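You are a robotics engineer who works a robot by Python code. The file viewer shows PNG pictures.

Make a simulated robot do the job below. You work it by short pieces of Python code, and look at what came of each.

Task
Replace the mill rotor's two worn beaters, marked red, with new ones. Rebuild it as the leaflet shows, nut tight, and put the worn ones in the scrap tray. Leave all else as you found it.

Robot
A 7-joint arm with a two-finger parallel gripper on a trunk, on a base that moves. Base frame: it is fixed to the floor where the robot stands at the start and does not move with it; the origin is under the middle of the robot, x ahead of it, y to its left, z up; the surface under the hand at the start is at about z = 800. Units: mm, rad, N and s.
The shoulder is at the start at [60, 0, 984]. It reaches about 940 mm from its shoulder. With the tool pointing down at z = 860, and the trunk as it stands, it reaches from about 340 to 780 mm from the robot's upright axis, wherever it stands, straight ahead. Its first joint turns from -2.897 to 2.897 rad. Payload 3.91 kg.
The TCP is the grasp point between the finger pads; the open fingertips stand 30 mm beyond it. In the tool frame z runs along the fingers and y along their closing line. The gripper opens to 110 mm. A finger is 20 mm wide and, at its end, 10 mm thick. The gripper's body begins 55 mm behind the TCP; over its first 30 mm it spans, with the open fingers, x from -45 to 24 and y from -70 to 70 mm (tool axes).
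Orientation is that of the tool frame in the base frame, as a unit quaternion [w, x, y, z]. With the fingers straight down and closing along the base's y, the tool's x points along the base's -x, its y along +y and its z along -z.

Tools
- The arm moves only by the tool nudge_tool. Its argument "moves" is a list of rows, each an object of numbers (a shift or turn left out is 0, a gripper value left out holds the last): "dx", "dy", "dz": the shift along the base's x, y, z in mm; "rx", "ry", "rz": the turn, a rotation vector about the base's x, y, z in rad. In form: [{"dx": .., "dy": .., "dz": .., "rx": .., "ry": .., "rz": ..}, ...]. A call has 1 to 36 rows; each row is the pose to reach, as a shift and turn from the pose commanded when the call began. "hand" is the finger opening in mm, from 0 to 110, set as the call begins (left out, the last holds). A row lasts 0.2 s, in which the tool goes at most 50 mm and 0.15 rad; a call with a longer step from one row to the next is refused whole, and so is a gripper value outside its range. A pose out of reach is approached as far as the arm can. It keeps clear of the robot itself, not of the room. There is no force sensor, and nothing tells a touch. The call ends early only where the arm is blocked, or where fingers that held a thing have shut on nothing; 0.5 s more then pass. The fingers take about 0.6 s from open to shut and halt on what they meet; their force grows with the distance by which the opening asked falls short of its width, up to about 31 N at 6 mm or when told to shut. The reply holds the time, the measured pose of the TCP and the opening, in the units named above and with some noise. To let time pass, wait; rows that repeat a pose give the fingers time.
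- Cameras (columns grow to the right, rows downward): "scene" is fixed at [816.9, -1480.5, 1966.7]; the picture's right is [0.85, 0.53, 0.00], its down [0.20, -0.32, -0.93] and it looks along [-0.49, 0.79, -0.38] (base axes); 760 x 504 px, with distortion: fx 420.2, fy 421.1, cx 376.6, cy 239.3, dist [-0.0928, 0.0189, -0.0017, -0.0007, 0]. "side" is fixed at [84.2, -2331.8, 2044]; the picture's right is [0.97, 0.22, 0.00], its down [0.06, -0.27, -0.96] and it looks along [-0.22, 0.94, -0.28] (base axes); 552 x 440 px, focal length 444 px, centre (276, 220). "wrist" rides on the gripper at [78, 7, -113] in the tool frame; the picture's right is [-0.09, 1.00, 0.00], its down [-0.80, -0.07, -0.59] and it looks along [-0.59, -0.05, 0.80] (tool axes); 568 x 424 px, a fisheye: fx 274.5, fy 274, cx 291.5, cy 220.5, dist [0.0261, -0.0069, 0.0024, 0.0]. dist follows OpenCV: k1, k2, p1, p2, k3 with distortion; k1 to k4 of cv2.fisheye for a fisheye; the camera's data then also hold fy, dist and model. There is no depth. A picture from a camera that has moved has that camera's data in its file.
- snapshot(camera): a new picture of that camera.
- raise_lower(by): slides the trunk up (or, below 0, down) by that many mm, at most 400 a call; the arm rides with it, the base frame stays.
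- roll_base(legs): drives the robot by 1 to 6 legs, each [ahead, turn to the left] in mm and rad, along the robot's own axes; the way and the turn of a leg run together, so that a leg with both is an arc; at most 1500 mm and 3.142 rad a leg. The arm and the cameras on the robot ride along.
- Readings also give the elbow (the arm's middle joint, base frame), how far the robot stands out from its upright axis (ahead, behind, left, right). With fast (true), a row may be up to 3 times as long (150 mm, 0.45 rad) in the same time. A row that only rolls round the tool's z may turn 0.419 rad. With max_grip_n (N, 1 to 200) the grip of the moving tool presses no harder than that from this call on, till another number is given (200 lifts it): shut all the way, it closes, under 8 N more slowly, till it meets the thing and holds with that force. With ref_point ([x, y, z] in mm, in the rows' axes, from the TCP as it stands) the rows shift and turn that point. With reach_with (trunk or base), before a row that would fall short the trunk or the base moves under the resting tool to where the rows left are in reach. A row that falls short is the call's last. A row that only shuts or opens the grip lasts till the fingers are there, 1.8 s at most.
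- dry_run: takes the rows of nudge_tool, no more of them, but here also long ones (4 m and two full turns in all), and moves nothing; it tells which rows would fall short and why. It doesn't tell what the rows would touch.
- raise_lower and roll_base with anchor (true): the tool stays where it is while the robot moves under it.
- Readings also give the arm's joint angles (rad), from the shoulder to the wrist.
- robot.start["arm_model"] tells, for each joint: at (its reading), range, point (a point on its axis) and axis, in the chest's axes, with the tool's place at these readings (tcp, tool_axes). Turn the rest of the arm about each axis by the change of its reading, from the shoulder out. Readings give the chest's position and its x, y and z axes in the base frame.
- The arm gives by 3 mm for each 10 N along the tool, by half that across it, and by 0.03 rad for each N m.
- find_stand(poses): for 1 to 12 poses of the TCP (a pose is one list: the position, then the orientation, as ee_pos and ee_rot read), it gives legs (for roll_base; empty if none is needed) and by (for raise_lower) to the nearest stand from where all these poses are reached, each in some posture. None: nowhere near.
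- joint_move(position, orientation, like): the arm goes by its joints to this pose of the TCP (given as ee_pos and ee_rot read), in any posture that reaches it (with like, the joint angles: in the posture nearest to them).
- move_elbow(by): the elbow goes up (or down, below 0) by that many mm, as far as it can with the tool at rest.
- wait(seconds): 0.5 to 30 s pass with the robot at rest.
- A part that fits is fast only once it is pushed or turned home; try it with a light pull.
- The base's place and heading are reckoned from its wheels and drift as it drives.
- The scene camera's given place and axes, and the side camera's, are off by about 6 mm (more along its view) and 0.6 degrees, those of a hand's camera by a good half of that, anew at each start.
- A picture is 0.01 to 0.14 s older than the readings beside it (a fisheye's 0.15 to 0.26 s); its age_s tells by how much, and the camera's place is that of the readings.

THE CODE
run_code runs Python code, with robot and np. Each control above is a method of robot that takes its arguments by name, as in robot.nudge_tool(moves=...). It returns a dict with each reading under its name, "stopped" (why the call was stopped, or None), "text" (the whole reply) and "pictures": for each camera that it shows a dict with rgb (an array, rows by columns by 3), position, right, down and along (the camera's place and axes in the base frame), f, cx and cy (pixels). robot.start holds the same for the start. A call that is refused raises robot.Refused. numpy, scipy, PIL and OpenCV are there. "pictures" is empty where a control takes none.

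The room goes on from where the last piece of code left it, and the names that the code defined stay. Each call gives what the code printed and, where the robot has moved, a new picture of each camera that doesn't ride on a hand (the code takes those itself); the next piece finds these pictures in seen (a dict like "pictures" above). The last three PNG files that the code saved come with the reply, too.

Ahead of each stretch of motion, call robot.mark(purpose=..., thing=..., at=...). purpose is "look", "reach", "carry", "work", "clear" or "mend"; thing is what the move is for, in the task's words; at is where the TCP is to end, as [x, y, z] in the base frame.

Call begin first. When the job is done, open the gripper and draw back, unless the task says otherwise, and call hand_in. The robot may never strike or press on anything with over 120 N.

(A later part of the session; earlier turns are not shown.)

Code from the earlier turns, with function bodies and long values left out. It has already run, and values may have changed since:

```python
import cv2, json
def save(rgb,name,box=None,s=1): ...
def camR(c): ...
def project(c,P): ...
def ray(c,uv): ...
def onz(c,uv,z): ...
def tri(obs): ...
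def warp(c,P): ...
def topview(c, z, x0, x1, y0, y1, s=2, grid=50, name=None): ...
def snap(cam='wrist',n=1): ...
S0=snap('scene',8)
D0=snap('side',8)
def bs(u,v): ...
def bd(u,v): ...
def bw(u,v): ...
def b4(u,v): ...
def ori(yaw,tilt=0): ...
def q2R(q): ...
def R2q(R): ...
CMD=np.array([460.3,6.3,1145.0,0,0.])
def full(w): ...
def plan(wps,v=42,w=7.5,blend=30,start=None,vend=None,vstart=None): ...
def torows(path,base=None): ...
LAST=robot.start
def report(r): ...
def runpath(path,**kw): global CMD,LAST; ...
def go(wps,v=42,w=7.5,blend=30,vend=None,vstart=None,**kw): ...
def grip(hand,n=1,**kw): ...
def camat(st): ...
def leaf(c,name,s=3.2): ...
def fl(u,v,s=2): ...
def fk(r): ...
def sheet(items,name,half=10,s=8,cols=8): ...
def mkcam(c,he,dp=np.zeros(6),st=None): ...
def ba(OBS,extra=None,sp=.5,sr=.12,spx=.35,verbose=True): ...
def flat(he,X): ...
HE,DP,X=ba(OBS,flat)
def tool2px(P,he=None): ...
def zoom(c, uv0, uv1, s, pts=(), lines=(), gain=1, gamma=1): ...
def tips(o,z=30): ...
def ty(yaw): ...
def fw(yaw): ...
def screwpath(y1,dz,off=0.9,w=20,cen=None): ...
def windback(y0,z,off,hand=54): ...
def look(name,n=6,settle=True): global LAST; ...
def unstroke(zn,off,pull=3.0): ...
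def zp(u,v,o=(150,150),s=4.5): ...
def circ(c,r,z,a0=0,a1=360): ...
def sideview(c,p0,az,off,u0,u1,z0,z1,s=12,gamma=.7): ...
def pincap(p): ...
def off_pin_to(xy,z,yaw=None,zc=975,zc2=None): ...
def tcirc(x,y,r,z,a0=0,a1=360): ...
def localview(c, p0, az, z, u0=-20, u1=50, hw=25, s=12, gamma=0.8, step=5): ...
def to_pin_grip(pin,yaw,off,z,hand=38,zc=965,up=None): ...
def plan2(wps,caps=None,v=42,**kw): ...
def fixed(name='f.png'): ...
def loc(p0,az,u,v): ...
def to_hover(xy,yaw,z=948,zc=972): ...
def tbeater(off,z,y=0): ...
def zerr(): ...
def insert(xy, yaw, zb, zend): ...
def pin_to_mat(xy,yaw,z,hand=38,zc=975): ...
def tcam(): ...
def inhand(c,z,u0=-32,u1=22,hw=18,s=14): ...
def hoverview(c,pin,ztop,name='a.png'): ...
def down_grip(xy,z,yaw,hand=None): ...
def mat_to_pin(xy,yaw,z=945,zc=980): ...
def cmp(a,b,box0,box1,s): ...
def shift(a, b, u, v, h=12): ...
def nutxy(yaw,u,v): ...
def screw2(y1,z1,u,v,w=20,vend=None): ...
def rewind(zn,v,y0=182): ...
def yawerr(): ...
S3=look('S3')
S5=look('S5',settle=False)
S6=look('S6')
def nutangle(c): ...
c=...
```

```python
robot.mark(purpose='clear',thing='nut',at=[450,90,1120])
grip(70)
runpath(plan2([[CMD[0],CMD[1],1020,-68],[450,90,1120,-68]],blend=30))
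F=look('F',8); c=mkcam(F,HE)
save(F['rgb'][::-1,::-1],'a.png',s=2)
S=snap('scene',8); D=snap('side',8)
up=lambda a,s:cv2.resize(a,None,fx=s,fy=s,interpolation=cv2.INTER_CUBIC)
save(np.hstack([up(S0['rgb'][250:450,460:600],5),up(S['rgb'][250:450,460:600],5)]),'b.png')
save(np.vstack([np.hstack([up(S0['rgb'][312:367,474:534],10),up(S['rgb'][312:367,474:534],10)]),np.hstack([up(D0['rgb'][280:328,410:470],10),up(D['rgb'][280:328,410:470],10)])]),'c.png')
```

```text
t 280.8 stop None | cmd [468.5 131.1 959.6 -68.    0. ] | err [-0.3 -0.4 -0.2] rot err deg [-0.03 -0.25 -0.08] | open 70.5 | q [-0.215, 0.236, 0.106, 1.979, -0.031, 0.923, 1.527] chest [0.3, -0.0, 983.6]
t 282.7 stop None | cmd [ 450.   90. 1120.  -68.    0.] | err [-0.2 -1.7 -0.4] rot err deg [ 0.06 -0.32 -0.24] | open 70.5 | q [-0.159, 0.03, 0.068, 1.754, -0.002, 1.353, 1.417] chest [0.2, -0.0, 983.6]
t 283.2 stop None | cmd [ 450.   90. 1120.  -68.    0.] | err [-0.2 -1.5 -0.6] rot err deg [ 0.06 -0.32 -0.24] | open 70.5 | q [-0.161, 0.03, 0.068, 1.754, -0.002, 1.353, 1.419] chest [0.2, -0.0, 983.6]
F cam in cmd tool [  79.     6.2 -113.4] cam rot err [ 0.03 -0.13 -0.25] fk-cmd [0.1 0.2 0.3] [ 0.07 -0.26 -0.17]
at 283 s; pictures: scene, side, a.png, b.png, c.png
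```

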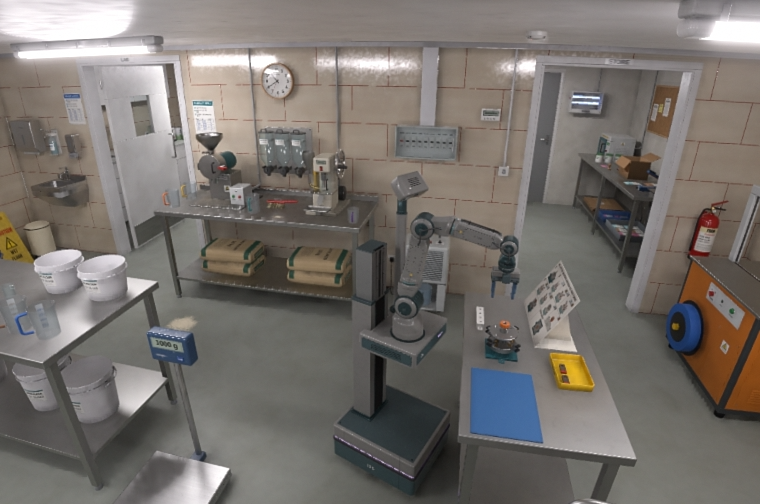

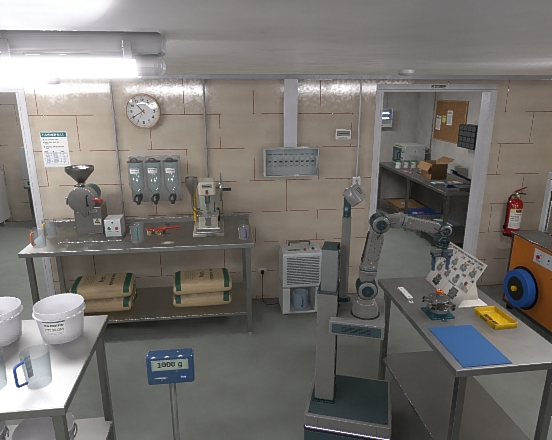

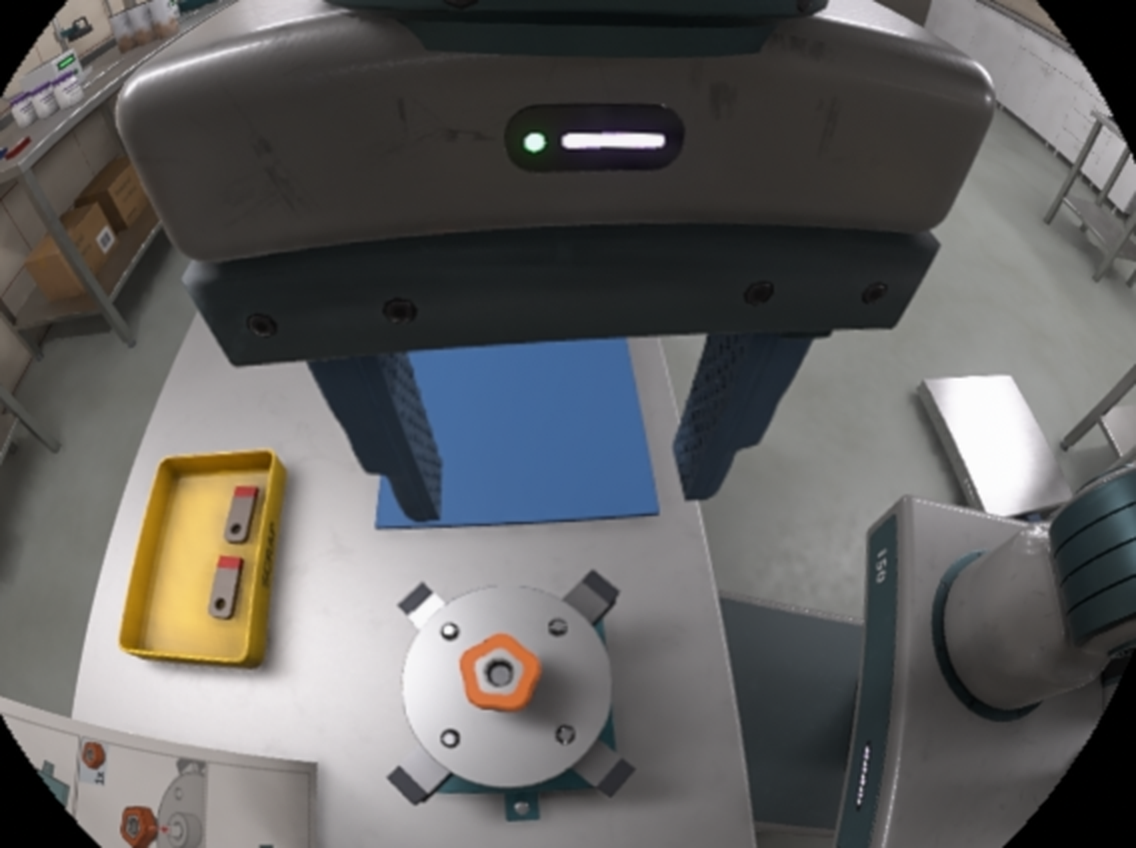

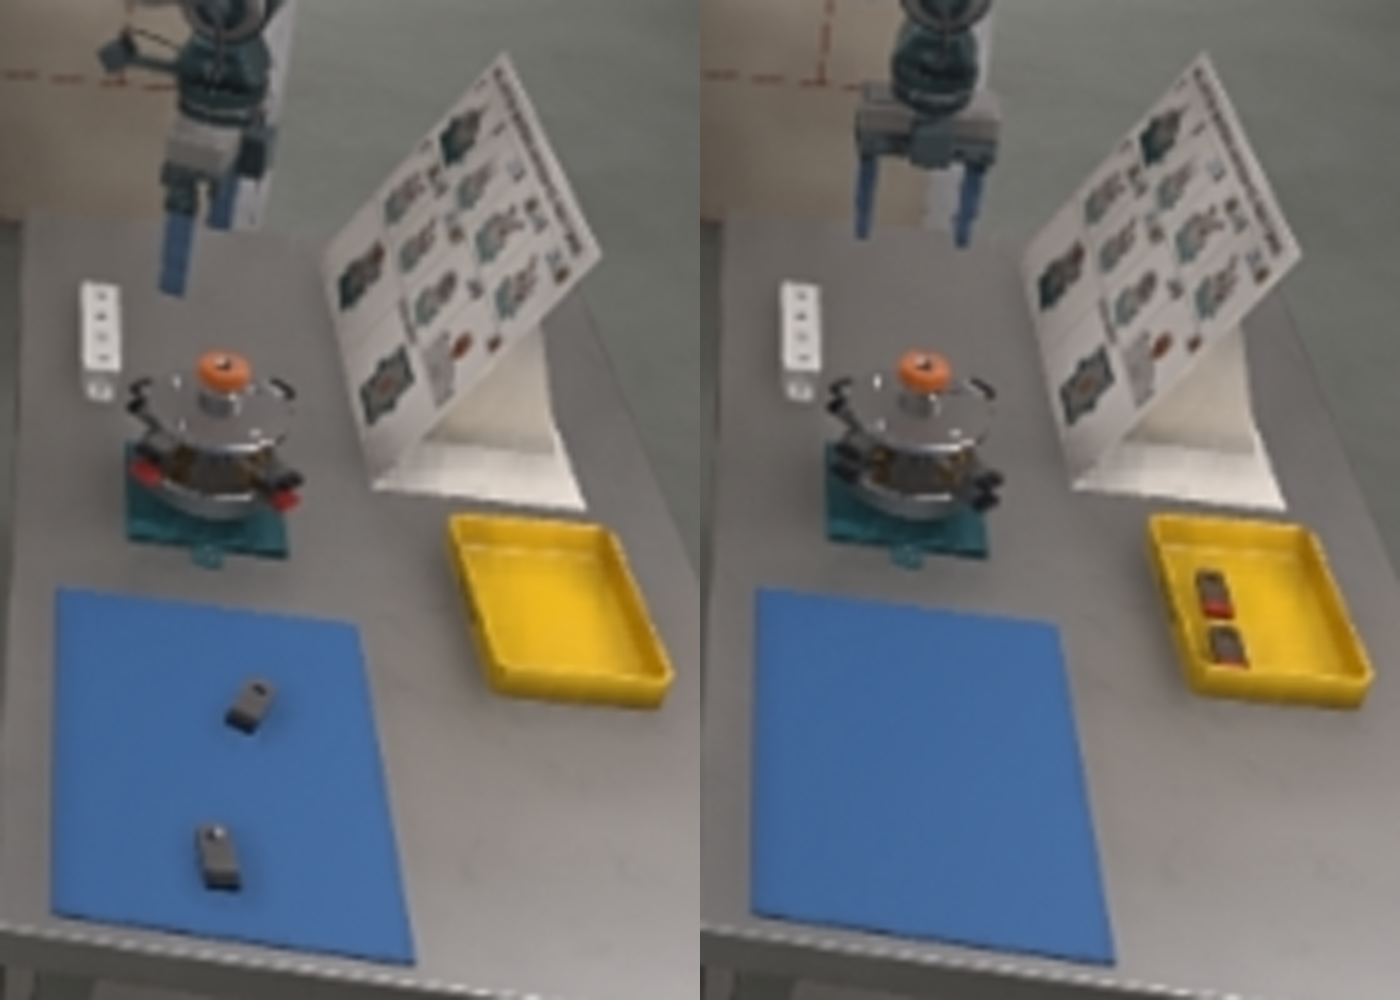

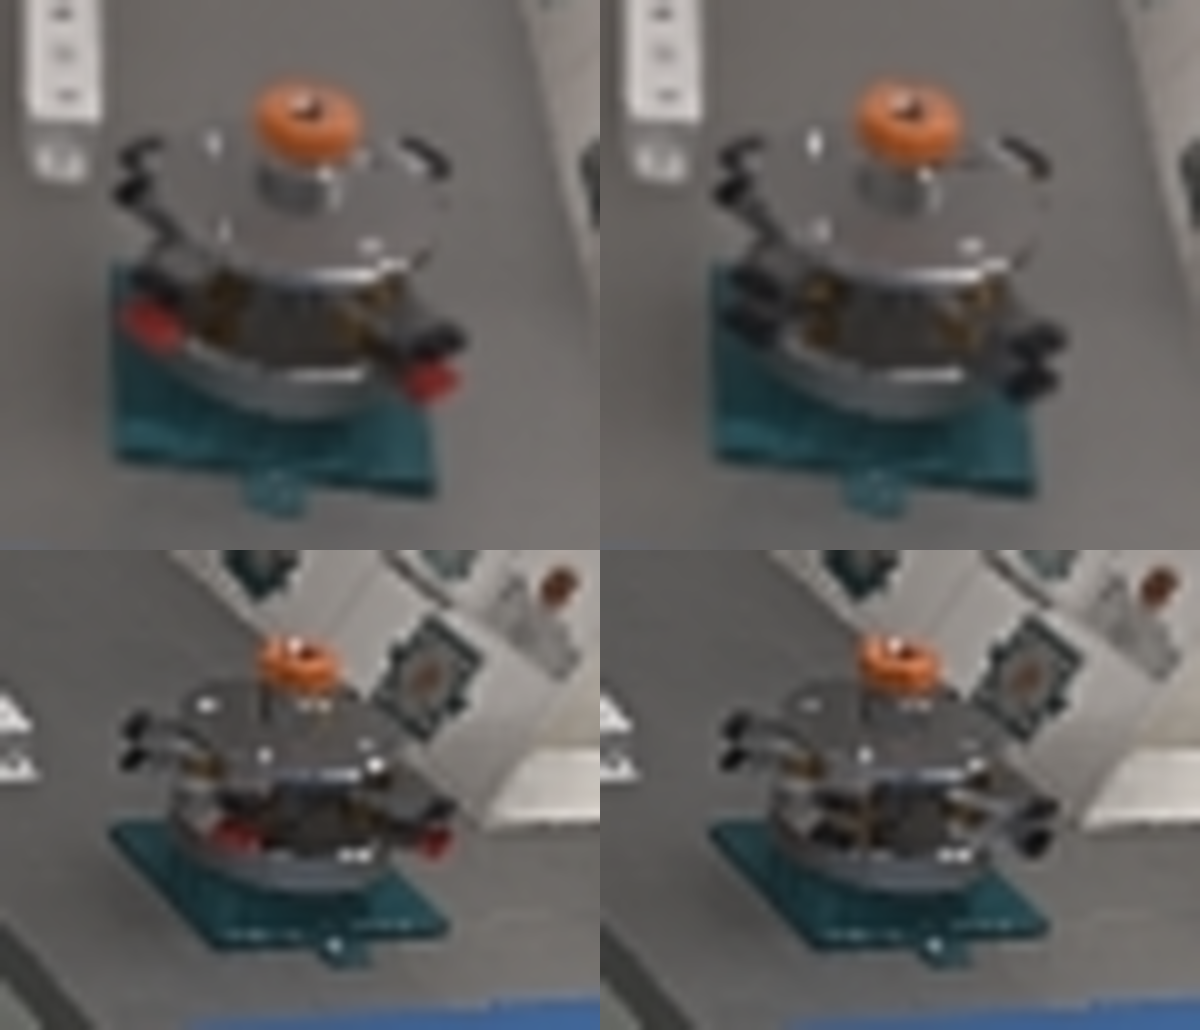

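Request:
hand_in()

```text
Handed in.
```

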